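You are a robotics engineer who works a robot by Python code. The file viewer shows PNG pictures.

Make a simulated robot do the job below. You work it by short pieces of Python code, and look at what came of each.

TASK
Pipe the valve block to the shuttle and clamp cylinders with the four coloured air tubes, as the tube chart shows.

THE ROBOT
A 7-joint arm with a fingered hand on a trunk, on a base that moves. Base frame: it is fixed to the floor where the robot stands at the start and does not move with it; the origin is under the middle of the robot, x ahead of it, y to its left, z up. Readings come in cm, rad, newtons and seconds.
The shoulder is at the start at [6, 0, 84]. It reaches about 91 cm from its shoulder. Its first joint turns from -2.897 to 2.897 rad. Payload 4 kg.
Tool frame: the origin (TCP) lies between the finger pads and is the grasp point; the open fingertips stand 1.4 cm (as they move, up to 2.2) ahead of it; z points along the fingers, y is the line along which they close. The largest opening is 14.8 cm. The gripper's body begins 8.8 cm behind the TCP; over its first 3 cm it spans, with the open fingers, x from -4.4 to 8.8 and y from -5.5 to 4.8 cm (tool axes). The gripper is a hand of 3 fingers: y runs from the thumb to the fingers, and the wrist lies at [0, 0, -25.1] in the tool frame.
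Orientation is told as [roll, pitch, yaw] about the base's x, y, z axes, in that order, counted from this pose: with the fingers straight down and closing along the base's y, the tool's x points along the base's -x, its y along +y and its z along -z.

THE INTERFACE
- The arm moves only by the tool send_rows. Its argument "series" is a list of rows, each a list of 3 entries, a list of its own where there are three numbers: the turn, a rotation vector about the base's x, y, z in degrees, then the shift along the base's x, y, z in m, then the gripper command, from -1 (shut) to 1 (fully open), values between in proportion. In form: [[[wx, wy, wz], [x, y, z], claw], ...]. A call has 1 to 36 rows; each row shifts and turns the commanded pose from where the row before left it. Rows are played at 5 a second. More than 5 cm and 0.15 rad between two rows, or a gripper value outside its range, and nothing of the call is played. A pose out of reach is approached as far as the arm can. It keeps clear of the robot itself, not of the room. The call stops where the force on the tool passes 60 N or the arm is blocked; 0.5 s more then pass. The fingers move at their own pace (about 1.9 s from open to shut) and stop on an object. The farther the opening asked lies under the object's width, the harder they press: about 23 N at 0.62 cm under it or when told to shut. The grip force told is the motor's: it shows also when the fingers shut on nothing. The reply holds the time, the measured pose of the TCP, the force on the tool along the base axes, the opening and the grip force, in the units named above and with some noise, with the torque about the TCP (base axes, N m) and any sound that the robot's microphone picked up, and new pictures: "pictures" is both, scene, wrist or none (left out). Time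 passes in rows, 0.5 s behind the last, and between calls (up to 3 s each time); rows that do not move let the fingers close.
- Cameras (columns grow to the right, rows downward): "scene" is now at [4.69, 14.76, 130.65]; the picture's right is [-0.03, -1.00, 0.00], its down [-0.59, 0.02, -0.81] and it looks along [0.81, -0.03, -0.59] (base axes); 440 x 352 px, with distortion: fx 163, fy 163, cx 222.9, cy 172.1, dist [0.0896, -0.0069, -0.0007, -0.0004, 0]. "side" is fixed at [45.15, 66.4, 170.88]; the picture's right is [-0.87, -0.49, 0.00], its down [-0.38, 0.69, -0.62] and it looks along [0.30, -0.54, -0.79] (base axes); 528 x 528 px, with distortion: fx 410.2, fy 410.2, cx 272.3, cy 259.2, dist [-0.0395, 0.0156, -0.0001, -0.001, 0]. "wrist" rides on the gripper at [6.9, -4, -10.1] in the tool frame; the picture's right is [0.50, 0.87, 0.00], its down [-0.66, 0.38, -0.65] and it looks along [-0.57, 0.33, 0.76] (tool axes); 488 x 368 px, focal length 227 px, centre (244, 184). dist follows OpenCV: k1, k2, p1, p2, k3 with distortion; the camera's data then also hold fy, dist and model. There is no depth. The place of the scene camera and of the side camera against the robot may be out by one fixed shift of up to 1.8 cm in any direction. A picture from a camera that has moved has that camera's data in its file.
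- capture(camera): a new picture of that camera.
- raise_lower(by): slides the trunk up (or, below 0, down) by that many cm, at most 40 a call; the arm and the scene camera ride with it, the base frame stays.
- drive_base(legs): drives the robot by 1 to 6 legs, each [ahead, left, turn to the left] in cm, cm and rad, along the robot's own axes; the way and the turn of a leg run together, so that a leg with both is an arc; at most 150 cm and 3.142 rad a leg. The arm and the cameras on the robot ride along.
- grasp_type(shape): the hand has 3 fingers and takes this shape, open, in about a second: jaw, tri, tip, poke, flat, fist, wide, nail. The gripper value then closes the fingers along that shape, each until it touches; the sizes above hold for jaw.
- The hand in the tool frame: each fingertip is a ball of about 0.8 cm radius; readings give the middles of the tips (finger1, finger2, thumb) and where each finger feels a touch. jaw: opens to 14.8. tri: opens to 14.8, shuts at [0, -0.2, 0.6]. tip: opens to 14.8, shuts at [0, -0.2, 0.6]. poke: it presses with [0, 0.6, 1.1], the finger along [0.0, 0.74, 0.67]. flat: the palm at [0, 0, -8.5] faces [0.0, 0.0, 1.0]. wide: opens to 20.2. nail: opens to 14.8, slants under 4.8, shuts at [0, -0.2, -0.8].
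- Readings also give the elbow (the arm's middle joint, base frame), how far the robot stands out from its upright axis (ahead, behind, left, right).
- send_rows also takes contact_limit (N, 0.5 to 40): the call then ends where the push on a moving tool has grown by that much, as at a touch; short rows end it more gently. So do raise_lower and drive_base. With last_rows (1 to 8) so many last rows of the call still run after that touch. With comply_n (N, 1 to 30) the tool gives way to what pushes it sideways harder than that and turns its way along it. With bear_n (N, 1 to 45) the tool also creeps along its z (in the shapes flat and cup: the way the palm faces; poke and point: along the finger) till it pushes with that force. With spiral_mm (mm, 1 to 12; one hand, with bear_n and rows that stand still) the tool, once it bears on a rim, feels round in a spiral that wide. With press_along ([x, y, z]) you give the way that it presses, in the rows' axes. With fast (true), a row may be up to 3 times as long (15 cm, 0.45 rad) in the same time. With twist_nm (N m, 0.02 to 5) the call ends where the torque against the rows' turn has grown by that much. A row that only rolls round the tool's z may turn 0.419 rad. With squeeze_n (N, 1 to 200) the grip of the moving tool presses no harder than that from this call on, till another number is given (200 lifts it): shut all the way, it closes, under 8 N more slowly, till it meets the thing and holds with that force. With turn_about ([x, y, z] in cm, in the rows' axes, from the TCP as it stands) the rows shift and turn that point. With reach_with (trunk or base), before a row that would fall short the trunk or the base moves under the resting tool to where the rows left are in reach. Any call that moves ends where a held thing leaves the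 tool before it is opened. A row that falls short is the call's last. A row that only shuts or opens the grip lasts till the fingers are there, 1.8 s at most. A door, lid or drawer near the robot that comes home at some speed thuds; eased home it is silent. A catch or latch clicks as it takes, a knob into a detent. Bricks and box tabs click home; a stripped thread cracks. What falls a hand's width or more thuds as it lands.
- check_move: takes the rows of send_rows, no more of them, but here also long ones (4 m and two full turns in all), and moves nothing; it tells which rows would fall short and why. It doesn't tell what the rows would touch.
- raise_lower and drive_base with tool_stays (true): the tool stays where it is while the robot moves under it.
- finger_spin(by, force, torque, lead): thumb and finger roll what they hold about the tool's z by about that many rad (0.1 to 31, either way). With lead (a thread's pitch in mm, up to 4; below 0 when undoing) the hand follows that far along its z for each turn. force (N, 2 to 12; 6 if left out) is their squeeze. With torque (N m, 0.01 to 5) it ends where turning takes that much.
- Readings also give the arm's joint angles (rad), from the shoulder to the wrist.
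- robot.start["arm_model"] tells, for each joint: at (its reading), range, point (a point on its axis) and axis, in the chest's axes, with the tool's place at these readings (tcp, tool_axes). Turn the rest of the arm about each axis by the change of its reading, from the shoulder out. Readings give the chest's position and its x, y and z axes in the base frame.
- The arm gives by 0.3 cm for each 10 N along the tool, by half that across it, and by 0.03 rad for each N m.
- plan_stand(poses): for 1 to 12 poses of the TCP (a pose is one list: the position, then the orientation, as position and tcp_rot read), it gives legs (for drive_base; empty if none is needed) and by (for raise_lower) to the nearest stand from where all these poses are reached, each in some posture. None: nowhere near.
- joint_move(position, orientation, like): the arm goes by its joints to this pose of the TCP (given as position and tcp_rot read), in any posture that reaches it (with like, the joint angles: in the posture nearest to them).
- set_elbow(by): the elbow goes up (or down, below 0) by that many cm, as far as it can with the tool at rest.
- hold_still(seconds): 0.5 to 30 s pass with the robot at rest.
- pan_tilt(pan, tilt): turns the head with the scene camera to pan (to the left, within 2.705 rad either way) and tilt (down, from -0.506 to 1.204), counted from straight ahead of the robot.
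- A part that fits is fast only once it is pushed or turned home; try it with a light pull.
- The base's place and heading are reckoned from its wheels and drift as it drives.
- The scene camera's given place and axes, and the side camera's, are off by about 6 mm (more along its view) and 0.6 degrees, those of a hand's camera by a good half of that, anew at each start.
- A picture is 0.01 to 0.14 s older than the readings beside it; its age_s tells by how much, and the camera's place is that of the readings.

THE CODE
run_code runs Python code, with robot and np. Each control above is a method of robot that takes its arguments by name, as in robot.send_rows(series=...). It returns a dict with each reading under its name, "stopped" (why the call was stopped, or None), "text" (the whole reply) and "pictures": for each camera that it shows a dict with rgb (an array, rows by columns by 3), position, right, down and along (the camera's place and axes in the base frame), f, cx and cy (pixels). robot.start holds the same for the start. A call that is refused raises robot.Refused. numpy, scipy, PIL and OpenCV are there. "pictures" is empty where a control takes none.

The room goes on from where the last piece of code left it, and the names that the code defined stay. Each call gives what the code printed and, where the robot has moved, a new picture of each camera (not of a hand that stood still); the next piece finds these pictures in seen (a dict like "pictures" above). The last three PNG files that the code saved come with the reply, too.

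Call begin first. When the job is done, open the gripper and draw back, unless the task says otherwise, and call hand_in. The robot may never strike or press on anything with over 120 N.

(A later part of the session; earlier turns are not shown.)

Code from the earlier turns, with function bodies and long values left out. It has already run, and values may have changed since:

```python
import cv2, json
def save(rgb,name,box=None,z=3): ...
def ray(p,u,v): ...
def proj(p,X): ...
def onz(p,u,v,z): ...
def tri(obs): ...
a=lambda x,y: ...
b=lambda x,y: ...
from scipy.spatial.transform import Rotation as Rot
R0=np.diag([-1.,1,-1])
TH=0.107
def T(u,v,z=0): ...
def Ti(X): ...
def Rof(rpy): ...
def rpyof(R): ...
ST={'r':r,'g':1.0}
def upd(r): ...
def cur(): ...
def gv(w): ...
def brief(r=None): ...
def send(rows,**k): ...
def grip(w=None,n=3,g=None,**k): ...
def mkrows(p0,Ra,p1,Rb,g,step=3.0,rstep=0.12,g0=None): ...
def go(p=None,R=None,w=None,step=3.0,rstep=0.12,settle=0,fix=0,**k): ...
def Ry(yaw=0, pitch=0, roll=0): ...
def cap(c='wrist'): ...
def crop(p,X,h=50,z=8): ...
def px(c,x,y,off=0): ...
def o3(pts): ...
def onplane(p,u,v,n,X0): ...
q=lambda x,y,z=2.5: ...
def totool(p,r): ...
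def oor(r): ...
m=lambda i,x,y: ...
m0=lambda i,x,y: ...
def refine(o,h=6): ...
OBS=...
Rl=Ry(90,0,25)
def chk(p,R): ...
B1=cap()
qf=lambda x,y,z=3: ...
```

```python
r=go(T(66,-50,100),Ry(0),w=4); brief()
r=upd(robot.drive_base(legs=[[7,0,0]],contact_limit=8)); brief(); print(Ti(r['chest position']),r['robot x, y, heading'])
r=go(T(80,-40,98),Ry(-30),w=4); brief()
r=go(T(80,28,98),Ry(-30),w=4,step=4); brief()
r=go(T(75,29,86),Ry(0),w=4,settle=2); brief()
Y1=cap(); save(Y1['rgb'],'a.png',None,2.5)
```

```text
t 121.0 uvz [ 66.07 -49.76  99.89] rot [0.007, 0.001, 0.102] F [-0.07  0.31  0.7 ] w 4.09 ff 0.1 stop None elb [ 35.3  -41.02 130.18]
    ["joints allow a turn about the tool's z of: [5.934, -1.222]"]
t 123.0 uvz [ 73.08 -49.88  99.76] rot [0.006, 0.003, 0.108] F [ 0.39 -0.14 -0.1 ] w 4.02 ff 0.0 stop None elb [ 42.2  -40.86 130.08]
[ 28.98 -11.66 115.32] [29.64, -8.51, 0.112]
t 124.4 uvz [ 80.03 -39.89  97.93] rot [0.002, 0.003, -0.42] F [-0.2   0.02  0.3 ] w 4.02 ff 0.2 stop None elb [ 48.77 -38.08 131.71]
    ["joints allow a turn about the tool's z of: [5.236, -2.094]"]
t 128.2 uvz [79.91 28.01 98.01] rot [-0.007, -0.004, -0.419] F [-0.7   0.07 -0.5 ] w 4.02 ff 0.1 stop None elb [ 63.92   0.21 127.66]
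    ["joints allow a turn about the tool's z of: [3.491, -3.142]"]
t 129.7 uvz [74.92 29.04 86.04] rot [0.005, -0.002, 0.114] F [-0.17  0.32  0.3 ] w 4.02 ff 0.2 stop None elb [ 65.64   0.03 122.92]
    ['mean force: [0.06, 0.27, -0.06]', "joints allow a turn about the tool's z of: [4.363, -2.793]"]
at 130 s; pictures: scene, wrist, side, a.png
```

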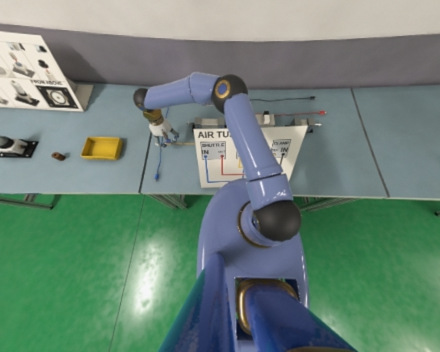

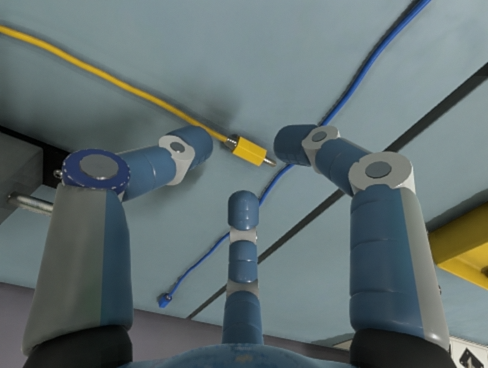

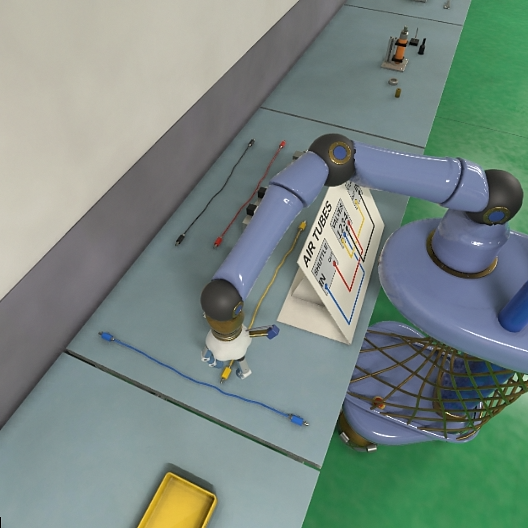

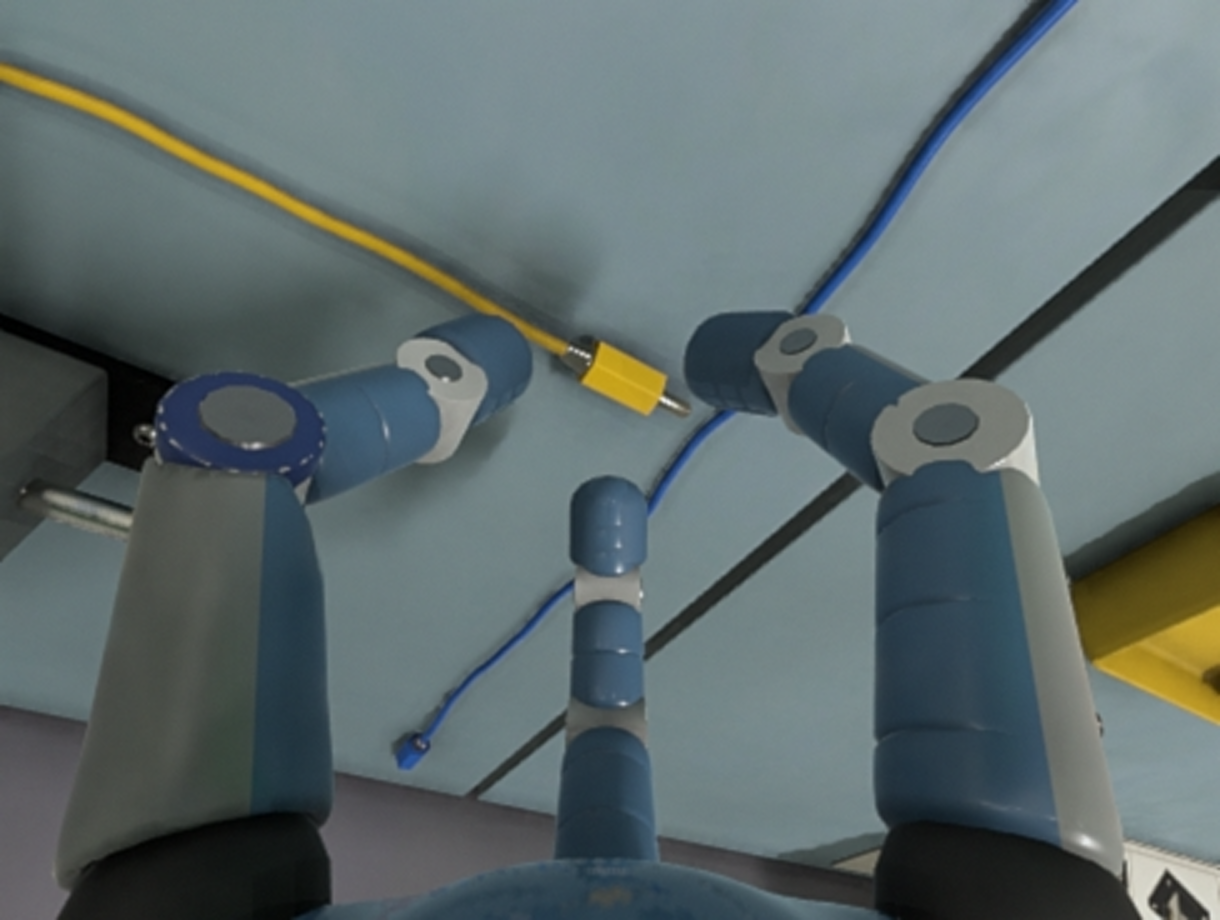

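```python
r=upd(robot.set_elbow(by=15)); brief()
def segdist(a,b,c,d):
    t=np.linspace(0,1,40)[:,None]; A=a+(b-a)*t; B=c+(d-c)*np.linspace(0,1,80)[:,None]
    return np.linalg.norm(A[:,None]-B[None],axis=2).min()
def clear():
    r=ST['r']; p,R=cur(); wr=p-25.1*R[:,2]; el=np.array(r['elbow']); ax=np.array(r['chest axes'])
    sh=np.array(r['chest position'])+6*ax[0]
    c,d=T(66.8,13,106),T(68.8,-29.5,106)
    return [round(segdist(a,b,c,d),1) for a,b in((sh,el),(el,wr),(wr,p))]
print(clear())
def shot():
    r=robot.capture(camera='wrist'); p=r['pictures']['wrist']
    if 'position' in r: upd(r)
    return p
print(robot.capture(camera='wrist').keys())
CAL=[]
for (u,v,z,yaw,pi,ro) in [(75,29,85,0,0,0),(76.5,30,90,0,0,0),(76.5,31,85,-45,0,0),(76.5,31,85,-90,0,0),(76.5,31,85,-135,0,0),(76.5,31,85,-175,0,0),(76,32,89,-135,15,0),(76,32,87,-90,0,-18),(76,31,87,-30,-20,0),(76,30,87,0,0,15),(76,30,85,45,0,0),(76,30,85,90,0,0),(76,30,85,125,0,0),(76,30,91,90,10,-10)]:
    r=go(T(u,v,z),Ry(yaw,pi,ro),w=8,settle=3,rstep=0.14)
    if r['stopped'] or oor(r): brief()
    CAL.append(shot())
print(clear())
cs=[crop(p,T(76.5,30.2,80.7),45,3) for p in CAL]
save(np.vstack([np.hstack([c[0] for c in cs[:7]]),np.hstack([c[0] for c in cs[7:]])]),'a.png',None,1)
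```

```text
t 131.0 uvz [74.96 29.06 86.04] rot [0.007, -0.002, 0.112] F [-0.19  0.12  0.7 ] w 4.02 ff 0.0 stop None elb [ 59.27   6.98 129.66]
    ['out of reach, approached as far as the arm can: row 1']
[np.float64(24.4), np.float64(14.5), np.float64(17.9)]
dict_keys(['stopped', 'text', 'taken', 'pictures'])
[np.float64(16.7), np.float64(14.2), np.float64(22.4)]
at 157 s; pictures: scene, wrist, side, a.png
```

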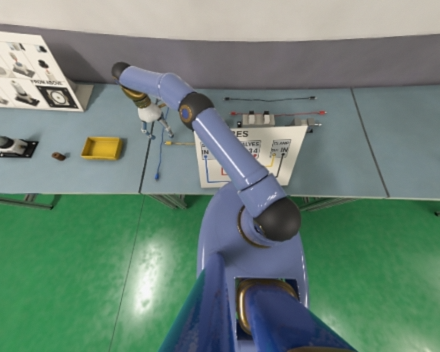

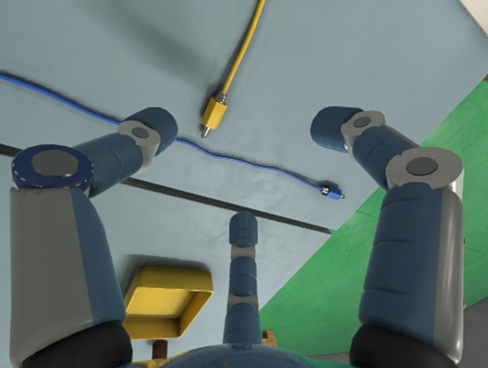

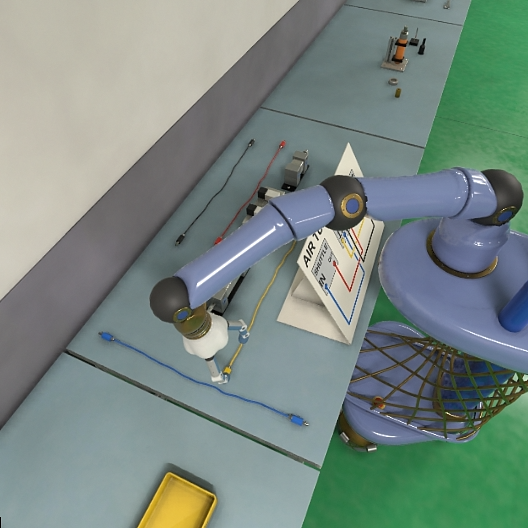

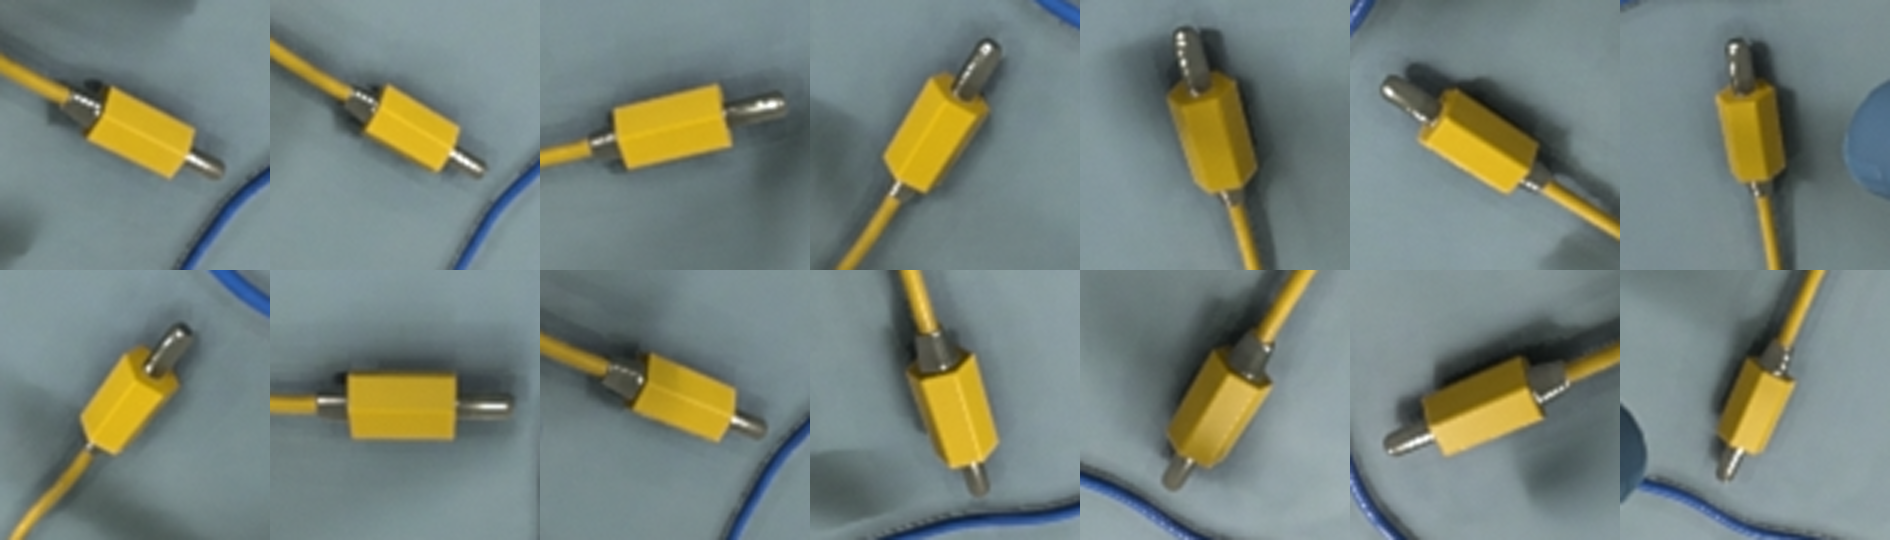

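```python
from scipy.optimize import least_squares
from scipy.spatial import ConvexHull
def score(rgb,col):
    r,g,b=[rgb[...,i].astype(np.float32) for i in range(3)]
    if col=='y': return (r+g)/2-b+ (r-g)*0.5
    if col=='r': return r-(g+b)/2
    if col=='b': return b-(r+g)/2-0.5*(g-r)
    if col=='k': return 110-(r+g+b)/3
def hullpts(p,X,col,h=45,z=4,k=7):
    im,(u0,v0,_)=crop(p,X,h,z); sc=score(im,col)
    c=sc[h*z-12:h*z+12,h*z-12:h*z+12]; fg=np.percentile(c,60); bg=np.median(sc)
    mk=(sc>(fg+bg)/2).astype(np.uint8)
    n,lab,st,cen=cv2.connectedComponentsWithStats(mk)
    i=np.bincount(lab[h*z-20:h*z+20,h*z-20:h*z+20].ravel(),minlength=n)[1:].argmax()+1
    cnt=max(cv2.findContours((lab==i).astype(np.uint8),cv2.RETR_EXTERNAL,cv2.CHAIN_APPROX_NONE)[0],key=len)
    hl=cv2.convexHull(cnt)
    pts=np.array([q_[0] for q_ in cnt if abs(cv2.pointPolygonTest(hl,(float(q_[0,0]),float(q_[0,1])),True))<2.0],float)
    pts=pts[::max(1,len(pts)//60)]
    return (pts+.5)/z-.5+np.array([u0,v0])
def plugframe(az,el=0,roll=0):
    return Rot.from_euler('ZYX',[az,-el,roll]).as_matrix()
def hexverts(c,F,L=2.5,Rr=0.8):
    an=np.arange(6)*np.pi/3
    loc=np.array([[sx*L/2,Rr*np.cos(t),Rr*np.sin(t)] for sx in(-1,1) for t in an])
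    return c+loc@F.T
def pin(p,X):
    X=np.atleast_2d(X)-p['position']; d=X@p['along']
    return np.stack([p['cx']+p['f']*(X@p['right'])/d,p['cy']+p['f']*(X@p['down'])/d],1)
def sdist(uv,pts):
    eq=ConvexHull(uv).equations
    return (pts@eq[:,:2].T+eq[:,2]).max(1)
def corr(p,x):
    B=np.stack([p['right'],p['down'],p['along']],1); d=dict(p)
    d['position']=p['position']+B@x[:3]; B2=B@Rot.from_rotvec(x[3:6]).as_matrix()
    d['right'],d['down'],d['along']=B2.T; return d
HP=[hullpts(p,T(76.5,30.2,80.7),'y') for p in CAL]
def res(x):
    V=hexverts(x[6:9],plugframe(*x[9:12]),x[12],x[13])
    return np.concatenate([sdist(pin(corr(p,x[:6]),V),h) for p,h in zip(CAL,HP)]+[x[:3]/0.3*3,x[3:6]/0.006*3])
x0=np.r_[np.zeros(6),T(76.5,30.2,80.7),TH+np.pi/2,0,0,2.5,.8]
sol=least_squares(res,x0,loss='soft_l1',f_scale=0.7)
np.set_printoptions(precision=3,suppress=True)
print(sol.x[:6],Ti(sol.x[6:9]),np.degrees(sol.x[9:12]),sol.x[12:],np.sqrt(np.mean(sol.fun**2)))
CX=sol.x[:6]
```

```text
[-0.035  0.187  0.313  0.001  0.005  0.001] [76.344 30.239 81.066] [95.999  0.896  1.872] [2.313 0.746] 0.959291117313858
at 157 s; pictures: none, as the robot has not moved
```

```python
np.set_printoptions(precision=2,suppress=True)
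def W(): return corr(shot(),CX)
r=go(T(70,30,88),Ry(0),w=2.5,rstep=0.14)
r=go(T(70,30,83),Ry(0),settle=2); brief()
r=go(T(70,30,80.5),Ry(0),step=0.1,contact_limit=2.5); print(r['text'])
r=upd(robot.hold_still(seconds=1)); print(r['text'])
r=go(T(70,30,85),Ry(0))
```

```text
t 160.3 uvz [70.08 29.9  82.91] rot [-0.003, 0.004, 0.108] F [ 0.77 -0.28  0.1 ] w 2.45 ff 0.0 stop None elb [ 58.35   8.4  129.3 ]
    ['mean force: [0.27, 0.63, -0.1]', "joints allow a turn about the tool's z of: [4.363, -2.967]"]
t 164.2 uvz [70.14 29.96 81.52] rot [-0.001, 0.004, 0.108] F [0.41 0.06 0.3 ] w 2.51 ff 0.0 stop stopped in row 17: the force on the tool changed by as much as was asked; the commanded pose now lies on the row's line, as far along as the tool got elb [ 58.33   8.88 128.44]
    ['touch: [-, [-1.62, 1.08, 1.48], -]', "joints allow a turn about the tool's z of: [4.363, -2.967]", "stopped in row 17: the force on the tool changed by as much as was asked; the commanded pose now lies on the row's line, as far along as the tool got"]
clock: 164.2
position: [66.54, 37.28, 81.52]
tcp_rot: [-0.001, 0.004, 0.108]
force: [0.4, 0.1, 0.3]
wrist_torque: [0.03, 0.01, 0.01]
grip_width: 2.51
finger_force: 0.0
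shape: tip
fingertips: [[1.81, 1.0, 0.68], [-1.74, 0.99, 0.69], [-0.02, -2.05, 0.6]]
touch: [-, [-1.62, 1.08, 1.48], -]
joint angles: [-0.677, 1.07, 0.297, 1.396, -0.387, 0.738, -0.454]
elbow: [57.05, 15.06, 128.44]
joints allow a turn about the tool's z of: [4.363, -2.967]
trunk travel left (down, up): [-58.7, 0.3]
robot x, y, heading: [29.63, -8.51, 0.112]
stands out: [47.2, 29.9, 47.2, 30.4]
chest position: [29.84, -8.38, 115.15]
chest axes: [[0.9941, 0.1089, 0.0], [-0.1089, 0.9941, -0.0001], [0.0, 0.0001, 1.0]]
head pan, tilt: [-0.002, 1.199]
stopped in row 17: the force on the tool changed by as much as was asked; the commanded pose now lies on the row's line, as far along as the tool got
clock: 165.2
position: [66.53, 37.28, 81.51]
tcp_rot: [-0.001, 0.004, 0.108]
force: [0.2, -0.7, 1.5]
mean force: [-0.25, -0.08, 0.88]
wrist_torque: [0.01, -0.03, -0.01]
grip_width: 2.54
finger_force: 0.1
shape: tip
fingertips: [[1.81, 1.0, 0.68], [-1.86, 1.12, 0.6], [-0.02, -2.05, 0.6]]
touch: [[1.43, 1.19, 1.48], [-1.67, 0.9, 1.57], -]
joint angles: [-0.677, 1.07, 0.297, 1.395, -0.387, 0.74, -0.454]
elbow: [57.05, 15.06, 128.44]
trunk travel left (down, up): [-58.7, 0.3]
robot x, y, heading: [29.63, -8.51, 0.112]
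stands out: [47.2, 29.9, 47.2, 30.4]
chest position: [29.84, -8.37, 115.15]
chest axes: [[0.9941, 0.1089, 0.0], [-0.1089, 0.9941, -0.0002], [0.0, 0.0002, 1.0]]
head pan, tilt: [-0.002, 1.199]
at 166 s; pictures: scene, wrist, side
```

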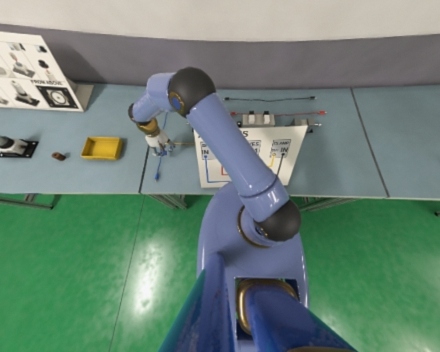

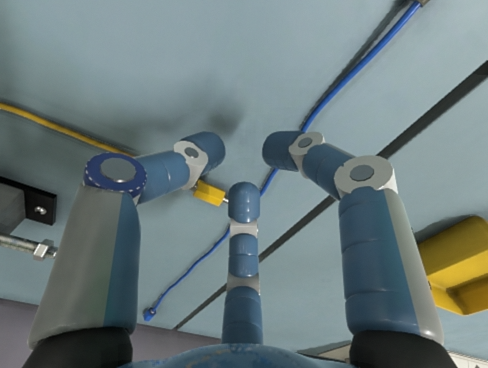

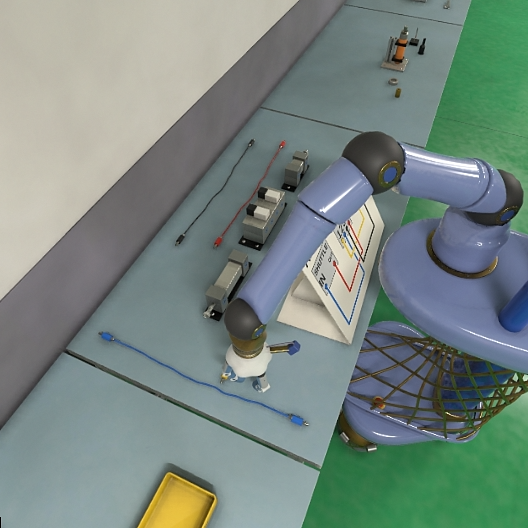

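```python
def res(x):
    V=hexverts(x[6:9],plugframe(x[9],0,0),x[10],x[11])
    return np.concatenate([sdist(pin(corr(p,x[:6]),V),h)-x[12] for p,h in zip(CAL,HP)]+[x[:3]/0.3*3,x[3:6]/0.006*3,[(x[8]-80.02-0.866*x[11])*2000]])
x0=np.r_[np.zeros(6),T(76.5,30.2,80.7),TH+np.pi/2,2.5,.8,0]
sol=least_squares(res,x0,loss='soft_l1',f_scale=0.7)
np.set_printoptions(precision=3,suppress=True)
print(sol.x[:6],Ti(sol.x[6:9]),np.degrees(sol.x[9]-TH),sol.x[10:],np.sqrt(np.mean(sol.fun**2)))
CX=sol.x[:6]
# check against the fingertips in the picture
np.set_printoptions(precision=2,suppress=True)
p=W(); P0,R=cur(); im=cv2.resize(p['rgb'],None,fx=4,fy=4,interpolation=cv2.INTER_CUBIC)
def dsphere(im,p,X,rad,z=4,o=(0,0),col=(255,0,0)):
    d=X-p['position']; D=np.linalg.norm(d); d/=D; e1=np.cross(d,[0,0,1.]); e1/=np.linalg.norm(e1); e2=np.cross(d,e1)
    t=np.linspace(0,2*np.pi,40)[:,None]; uv=pin(p,X+rad*(np.cos(t)*e1+np.sin(t)*e2))
    cv2.polylines(im,[np.round((uv-o+.5)*z-.5).astype(np.int32)],True,col,1,cv2.LINE_AA)
for f in ST['r']['fingertips']: dsphere(im,p,P0+R@np.array(f),0.85)
save(im[400:1000,600:1400],'a.png',None,1)
```

```text
[-0.026  0.063  0.203 -0.001  0.005 -0.001] [76.344 30.24  80.87 ] 89.82174818048148 [ 2.637  0.981 -2.889] 0.9902665247019994
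at 166 s; pictures: a.png
```

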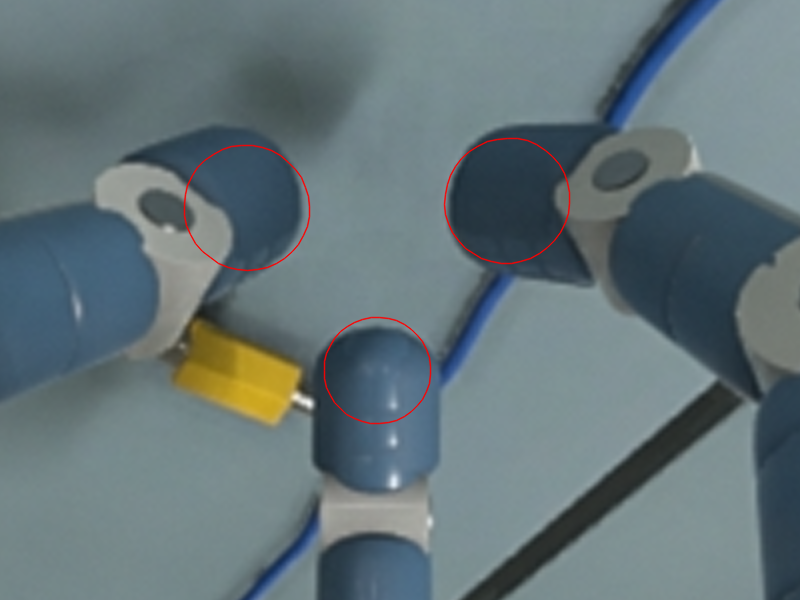

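```python
def res(x):
    V=hexverts(np.r_[x[6:8],80.75],plugframe(x[8],0,0),x[9],x[10])
    return np.concatenate([sdist(pin(corr(p,x[:6]),V),h) for p,h in zip(CAL,HP)]+[x[:3]/0.3*3,x[3:6]/0.006*3])
sol=least_squares(res,np.r_[np.zeros(6),T(76.5,30.2)[:2],TH+np.pi/2,2.5,.8],loss='soft_l1',f_scale=0.7)
print(np.round(sol.x,3).tolist(),np.sqrt(np.mean(sol.fun**2))); CX=sol.x[:6]
def Rg(az,beta=0,roll=0):
    # thumb behind; az = way the nose points (table frame, deg); beta = lean forward; roll = lean about the plug's axis
    Z=Rot.from_euler('z',TH+np.radians(az)).as_matrix()
    return Z@Rot.from_euler('x',np.radians(roll)).as_matrix()@Rot.from_euler('y',np.radians(beta)).as_matrix()@Rot.from_euler('z',-np.pi/2).as_matrix()@R0
def dirv(az): return np.array([np.cos(TH+np.radians(az)),np.sin(TH+np.radians(az)),0])
PINCH=np.array([0,0.9,0.6])
def touch(r=None):
    r=r or ST['r']; print('   tips',r['fingertips'],'touch',[l for l in r['text'].split('\n') if l.startswith('touch')])
_brief=brief
def brief(r=None):
    r=r or ST['r']
    ex=[l for l in r['text'].split('\n') if l.split(':')[0] not in('clock','position','tcp_rot','force','mean force','wrist_torque','grip_width','finger_force','shape','fingertips','joint angles','elbow','trunk travel left (down, up)','robot x, y, heading','stands out','chest position','chest axes','head pan, tilt',"joints allow a turn about the tool's z of")]
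    print('uvz',Ti(r['position']),'F',Ti(r.get('mean force',r['force'])),'w',r['grip_width'],'ff',r['finger_force'],'clr',[float(c) for c in clear()],[e[:110] for e in ex])
c=T(76.35,30.24,80.7); az=90; R=Rg(az,8)
tgt=c-0.55*dirv(az)+[0,0,0.2]-R@PINCH
r=go(tgt+[0,0,3],R,w=3.2,settle=2,fix=1); brief()
r=go(tgt,R,step=0.3,contact_limit=2.5,settle=2); brief(); touch(); print(Ti(tgt))
p=W(); save(p['rgb'],'a.png',(144,90,344,240),5)
```

```text
[-0.024, -0.007, 0.237, -0.001, 0.005, -0.001, 72.677, 38.209, 1.676, 2.374, 0.759] 1.0260989972457744
uvz [76.3  28.82 84.65] F [ 0.31  0.07 -0.2 ] w 3.24 ff 0.1 clr [20.5, 13.8, 21.0] []
uvz [76.2  29.14 81.66] F [-0.38 -0.17 -0.06] w 3.24 ff 0.1 clr [18.9, 12.1, 21.6] []
   tips [[2.14, 1.15, 0.54], [-2.11, 1.21, 0.53], [0.04, -2.32, 0.6]] touch []
[76.35 28.88 81.62]
at 171 s; pictures: scene, wrist, side, a.png
```

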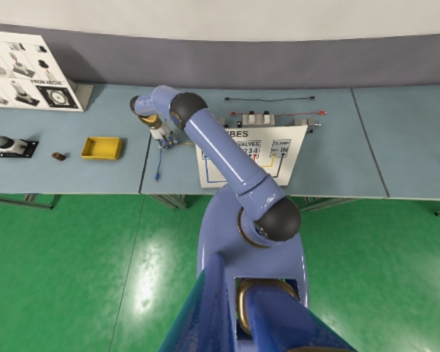

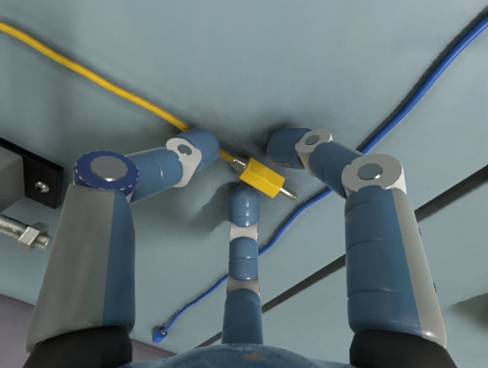

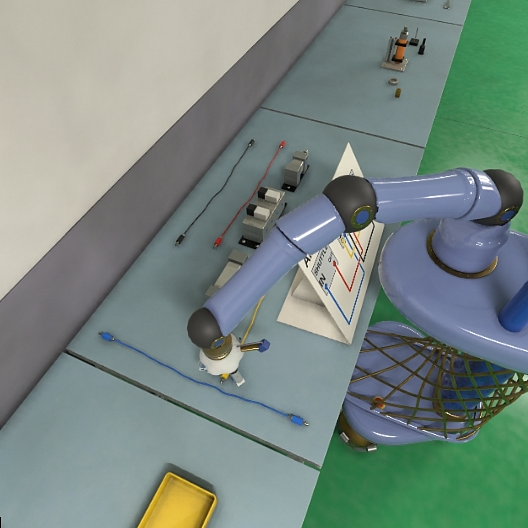

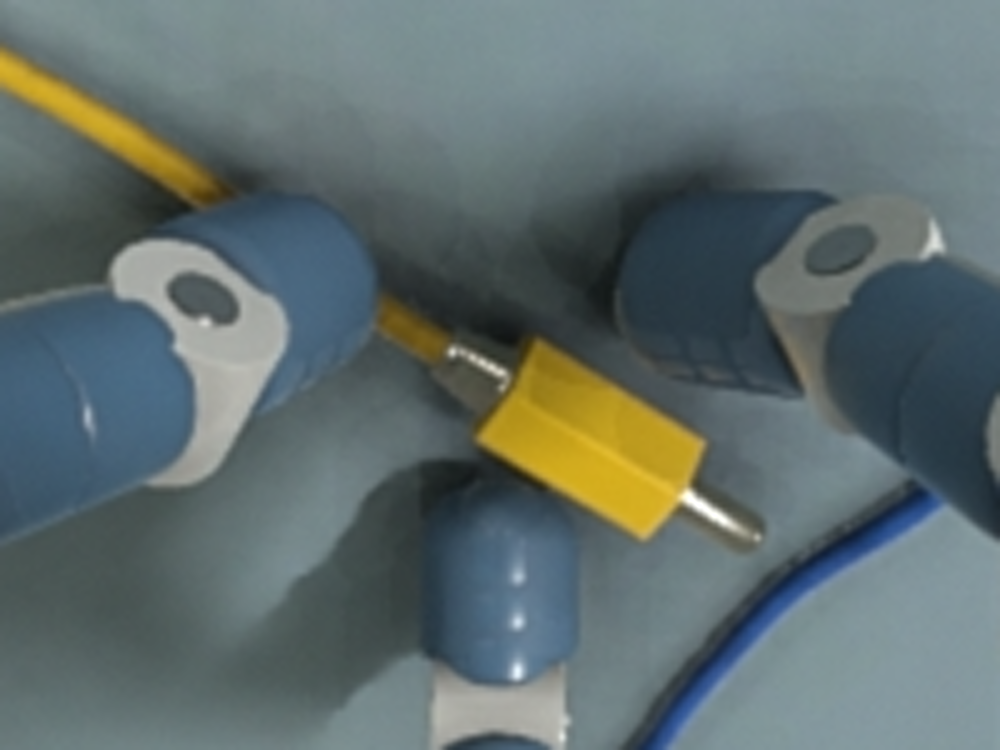

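```python
r=go(tgt,R,step=0.3,settle=2); brief()
r=grip(0,n=6,squeeze_n=6); brief(); touch()
r=grip(0,n=4); brief(); touch()
p=W(); save(p['rgb'],'a.png',(144,90,344,240),5)
```

```text
uvz [76.35 28.69 81.7 ] F [-0.12  0.4   0.57] w 3.25 ff 0.0 clr [19.3, 12.2, 21.0] ['touch: [[1.67, 1.62, 1.53], -, -]']
uvz [76.45 28.72 81.83] F [ 0.06 -1.    2.16] w 0.02 ff 6.6 clr [19.3, 12.3, 21.1] []
   tips [[0.52, 0.3, 0.81], [-0.5, 0.29, 0.64], [0.02, -0.52, 0.88]] touch []
uvz [76.46 28.73 81.83] F [ 0.28 -1.87  3.99] w 0.02 ff 5.5 clr [19.5, 12.2, 21.1] []
   tips [[0.55, 0.47, 0.88], [-0.5, 0.29, 0.64], [0.02, -0.52, 0.88]] touch []
at 175 s; pictures: scene, wrist, side, a.png
```

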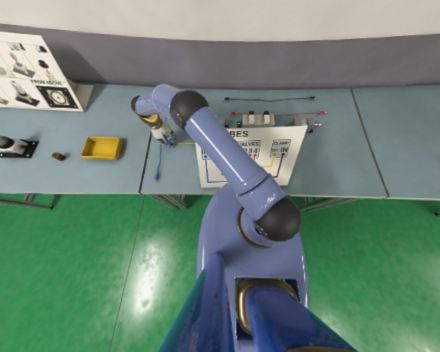

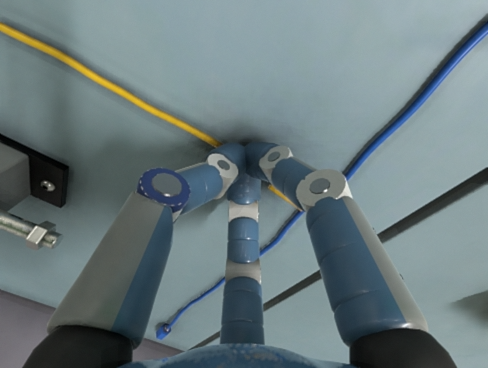

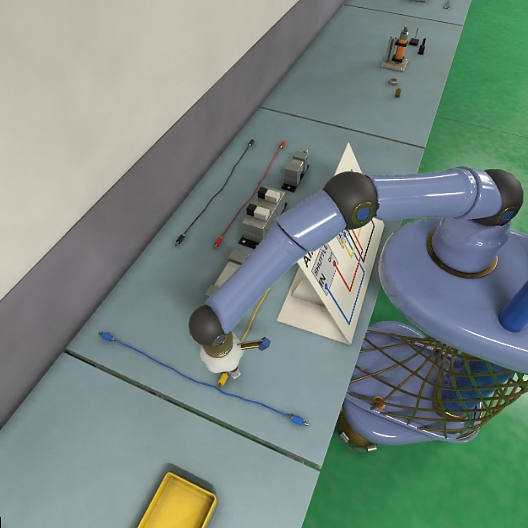

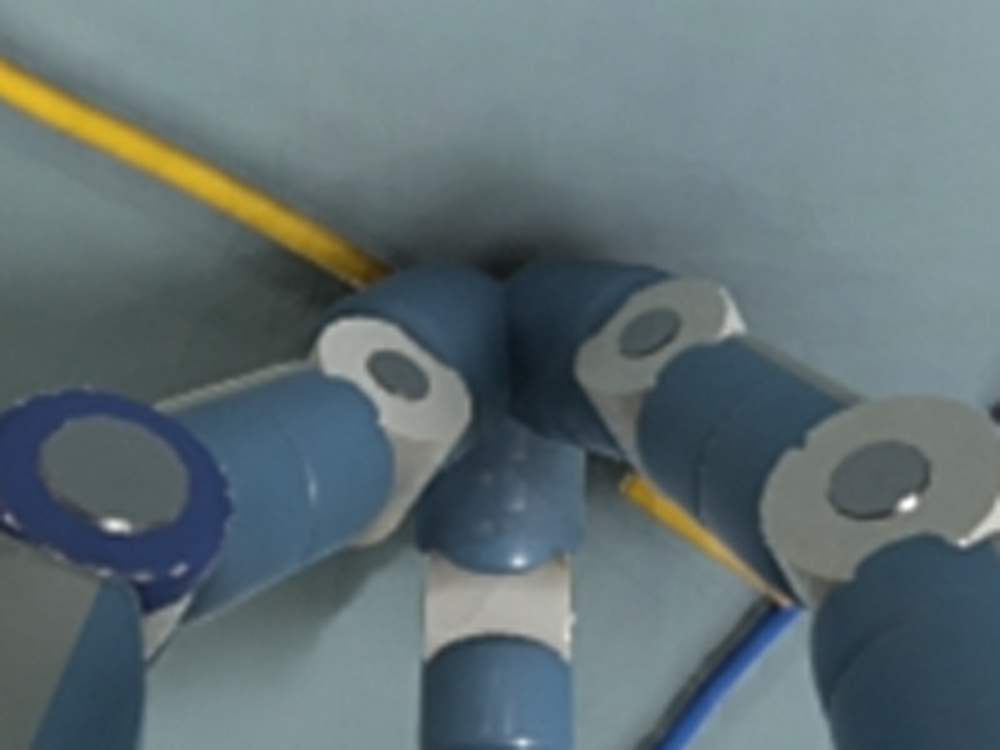

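```python
P0,R=cur()
r=go(P0+[0,0,0.4],R,w=2.5,settle=2); brief()
r=go(P0+[0,0,4],R,w=4,settle=2); brief()
r=go(T(75,30.5,85.5),Rg(90),w=5,settle=3)
def fitplug(ps,X,az,col,free=False,h=45):
    H=[hullpts(p,X,col,h=h) for p in ps]
    def res(x):
        V=hexverts(np.r_[x[:2],x[3] if free else 80.75],plugframe(TH+x[2],x[4] if free else 0,x[5]),2.374,0.759)
        return np.concatenate([sdist(pin(p,V),h_) for p,h_ in zip(ps,H)]+[[x[5]*2,(x[3]-X[2])*0.3,x[4]*1]])
    s_=least_squares(res,np.r_[X[:2],np.radians(az),X[2],0,0],loss='soft_l1',f_scale=0.7); x=s_.x
    c=np.r_[x[:2],x[3] if free else 80.75]
    print('plug',Ti(c),'az %.1f el %.1f roll %.1f rms %.2f'%(np.degrees(x[2]),np.degrees(x[4]),np.degrees(x[5]),np.sqrt(np.mean(s_.fun**2))))
    return c,np.degrees(x[2])
p=W(); save(p['rgb'],'a.png',(144,90,344,240),5)
```

```text
uvz [76.49 28.8  82.02] F [-0.13 -0.14  0.02] w 2.46 ff 0.2 clr [19.5, 12.3, 21.1] []
uvz [76.41 28.7  85.7 ] F [-0.24  0.16  0.32] w 3.96 ff 0.0 clr [21.8, 14.7, 20.7] []
at 178 s; pictures: scene, wrist, side, a.png
```

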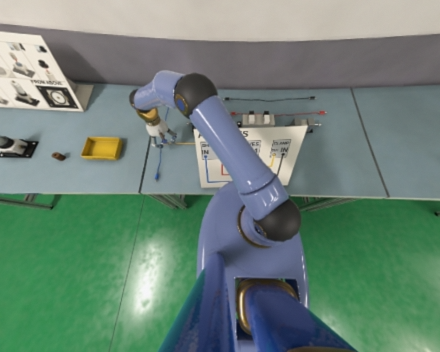

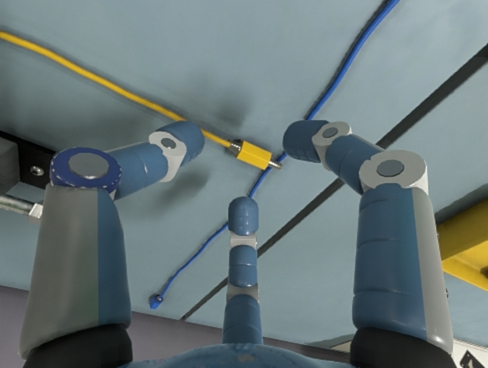

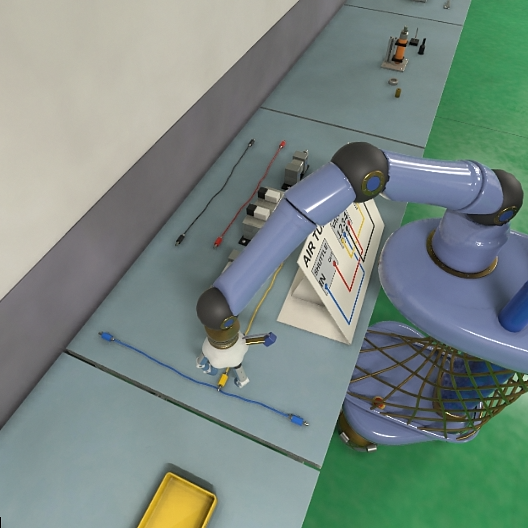

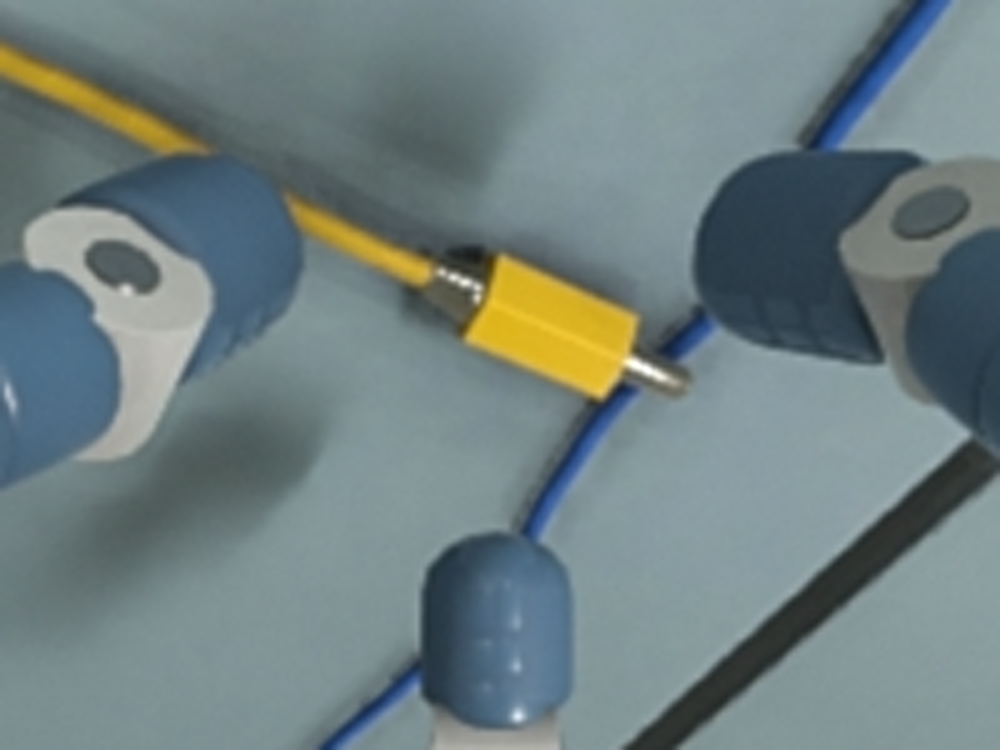

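```python
c,az=fitplug([p],onz(p,254,155,80.75),88,'y')
def trim(p,R,n=4,tol=0.07,gain=0.7,**k):
    for i in range(n):
        P0,Ra=cur(); e=p-P0; rv=Rot.from_matrix(R@Ra.T).as_rotvec()
        if np.linalg.norm(e)<tol and np.linalg.norm(rv)<0.008: break
        r=send([[np.degrees(rv)*gain,e*gain/100,ST['g']],[[0,0,0],[0,0,0],ST['g']]],**k)
    return ST['r']
R=Rg(az,8); tgt=c-0.1*dirv(az)+[0,0,0.3]-R@PINCH
r=go(tgt+[0,0,2],R,w=3.2,settle=2); trim(tgt+[0,0,2],R); brief()
r=go(tgt,R,step=0.3,contact_limit=2.5,settle=2); trim(tgt,R); brief(); print(Ti(tgt))
ims=[W()['rgb'][110:230,170:330]]
for w in (2.5,2.1,1.7,1.35):
    r=grip(w,n=3,squeeze_n=200); brief(); touch(); ims.append(W()['rgb'][110:230,170:330])
save(np.vstack([np.hstack(ims[:3]),np.hstack(ims[3:]+[ims[0]*0])]),'a.png',None,4)
```

```text
plug [76.28 32.14 80.75] az 93.1 el 0.0 roll -4.5 rms 0.59
uvz [76.29 31.2  83.8 ] F [ 1.02  1.1  -0.5 ] w 3.14 ff 0.1 clr [18.7, 13.5, 23.0] []
uvz [76.39 31.31 81.7 ] F [-0.3   0.03  1.  ] w 3.18 ff 0.1 clr [17.1, 12.1, 23.4] ['touch: [[1.82, 1.48, 1.53], -, -]']
[76.33 31.24 81.77]
uvz [76.28 31.26 81.67] F [-0.19 -0.31  0.24] w 2.61 ff 0.1 clr [17.3, 12.2, 23.4] []
   tips [[1.88, 1.05, 0.64], [-1.86, 1.11, 0.57], [-0.06, -2.23, 0.59]] touch []
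uvz [76.29 31.28 81.66] F [-0.01 -0.16  0.34] w 2.18 ff 0.0 clr [17.3, 12.2, 23.4] []
   tips [[1.64, 0.87, 0.55], [-1.59, 1.04, 0.62], [-0.06, -1.93, 0.56]] touch []
uvz [76.3  31.28 81.7 ] F [-0.2   0.33  0.84] w 1.67 ff 0.1 clr [17.3, 12.2, 23.4] ['touch: [-, [-0.82, 0.92, 0.89], -]']
   tips [[1.5, 0.89, 0.66], [-1.6, 0.81, 0.62], [0.03, -1.75, 0.51]] touch ['touch: [-, [-0.82, 0.92, 0.89], -]']
uvz [76.24 31.41 81.93] F [0.04 0.41 1.27] w 1.56 ff 5.2 clr [17.3, 12.3, 23.4] ['touch: [[0.79, 0.45, 0.66], [-0.51, 0.4, 0.67], [0.11, -0.47, 0.94]]']
   tips [[1.18, 0.41, 0.44], [-1.16, 0.28, 0.47], [0.04, -0.89, 0.32]] touch ['touch: [[0.79, 0.45, 0.66], [-0.51, 0.4, 0.67], [0.11, -0.47, 0.94]]']
at 191 s; pictures: scene, wrist, side, a.png
```

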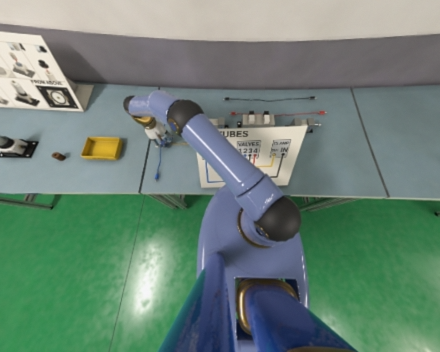

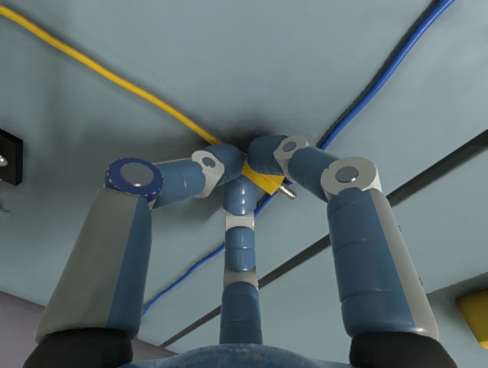

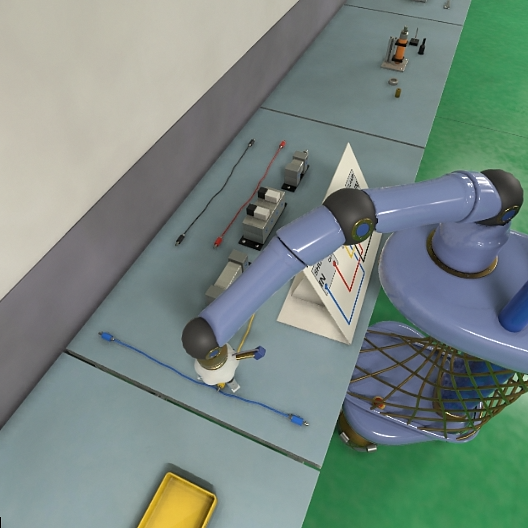

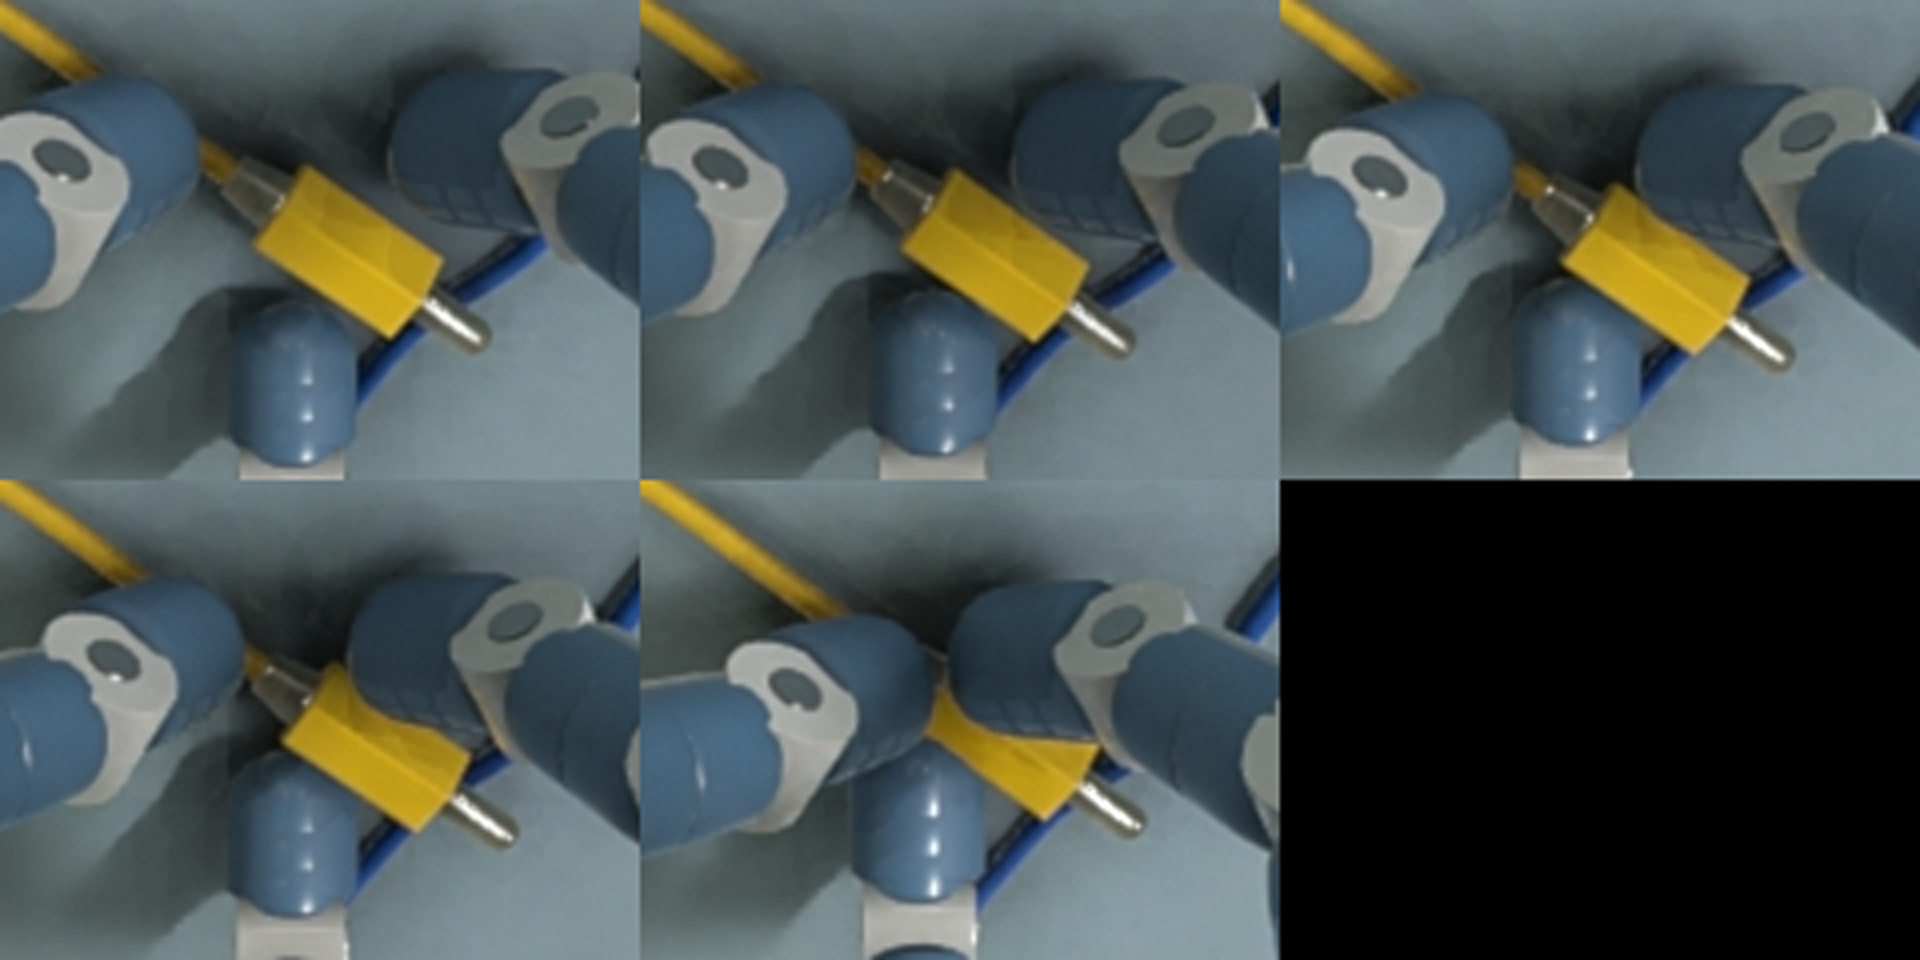

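```python
P0,R=cur(); ims=[]
for dz in (0.5,2,5):
    r=go(P0+[0,0,dz],R,step=0.4,settle=2); brief(); touch(); ims.append(W()['rgb'][110:230,170:330])
save(np.hstack(ims),'a.png',None,4)
```

```text
uvz [76.23 31.32 81.88] F [ 0.34  0.37 -0.4 ] w 1.56 ff 5.0 clr [17.3, 12.2, 23.3] ['touch: [[0.69, 0.55, 0.72], [-0.5, 0.5, 0.78], -]', 'stopped in row 3: the held thing left the tool; the commanded pose is now the measured one']
uvz [76.23 31.32 81.88] F [ 0.34  0.37 -0.4 ] w 1.56 ff 5.0 clr [17.3, 12.2, 23.3] ['touch: [[0.69, 0.55, 0.72], [-0.5, 0.5, 0.78], -]', 'stopped in row 3: the held thing left the tool; the commanded pose is now the measured one']
   tips [[1.11, 0.44, 0.46], [-0.98, 0.37, 0.41], [-0.02, -0.94, 0.41]] touch ['touch: [[0.69, 0.55, 0.72], [-0.5, 0.5, 0.78], -]']
uvz [76.21 31.38 83.86] F [ 0.2  -0.18  0.07] w 1.56 ff 4.9 clr [18.8, 13.6, 23.1] ['touch: [[0.62, 0.53, 0.67], [-0.6, 0.53, 0.74], -]']
   tips [[1.11, 0.44, 0.46], [-0.98, 0.37, 0.41], [-0.02, -0.94, 0.41]] touch ['touch: [[0.62, 0.53, 0.67], [-0.6, 0.53, 0.74], -]']
uvz [76.18 31.45 86.95] F [-0.23 -0.13  0.21] w 1.56 ff 5.2 clr [20.5, 15.5, 22.8] ['touch: [[0.75, 0.64, 0.7], [-0.46, 0.67, 0.83], -]']
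   tips [[1.11, 0.44, 0.46], [-0.98, 0.37, 0.41], [-0.02, -0.94, 0.41]] touch ['touch: [[0.75, 0.64, 0.7], [-0.46, 0.67, 0.83], -]']
at 195 s; pictures: scene, wrist, side, a.png
```

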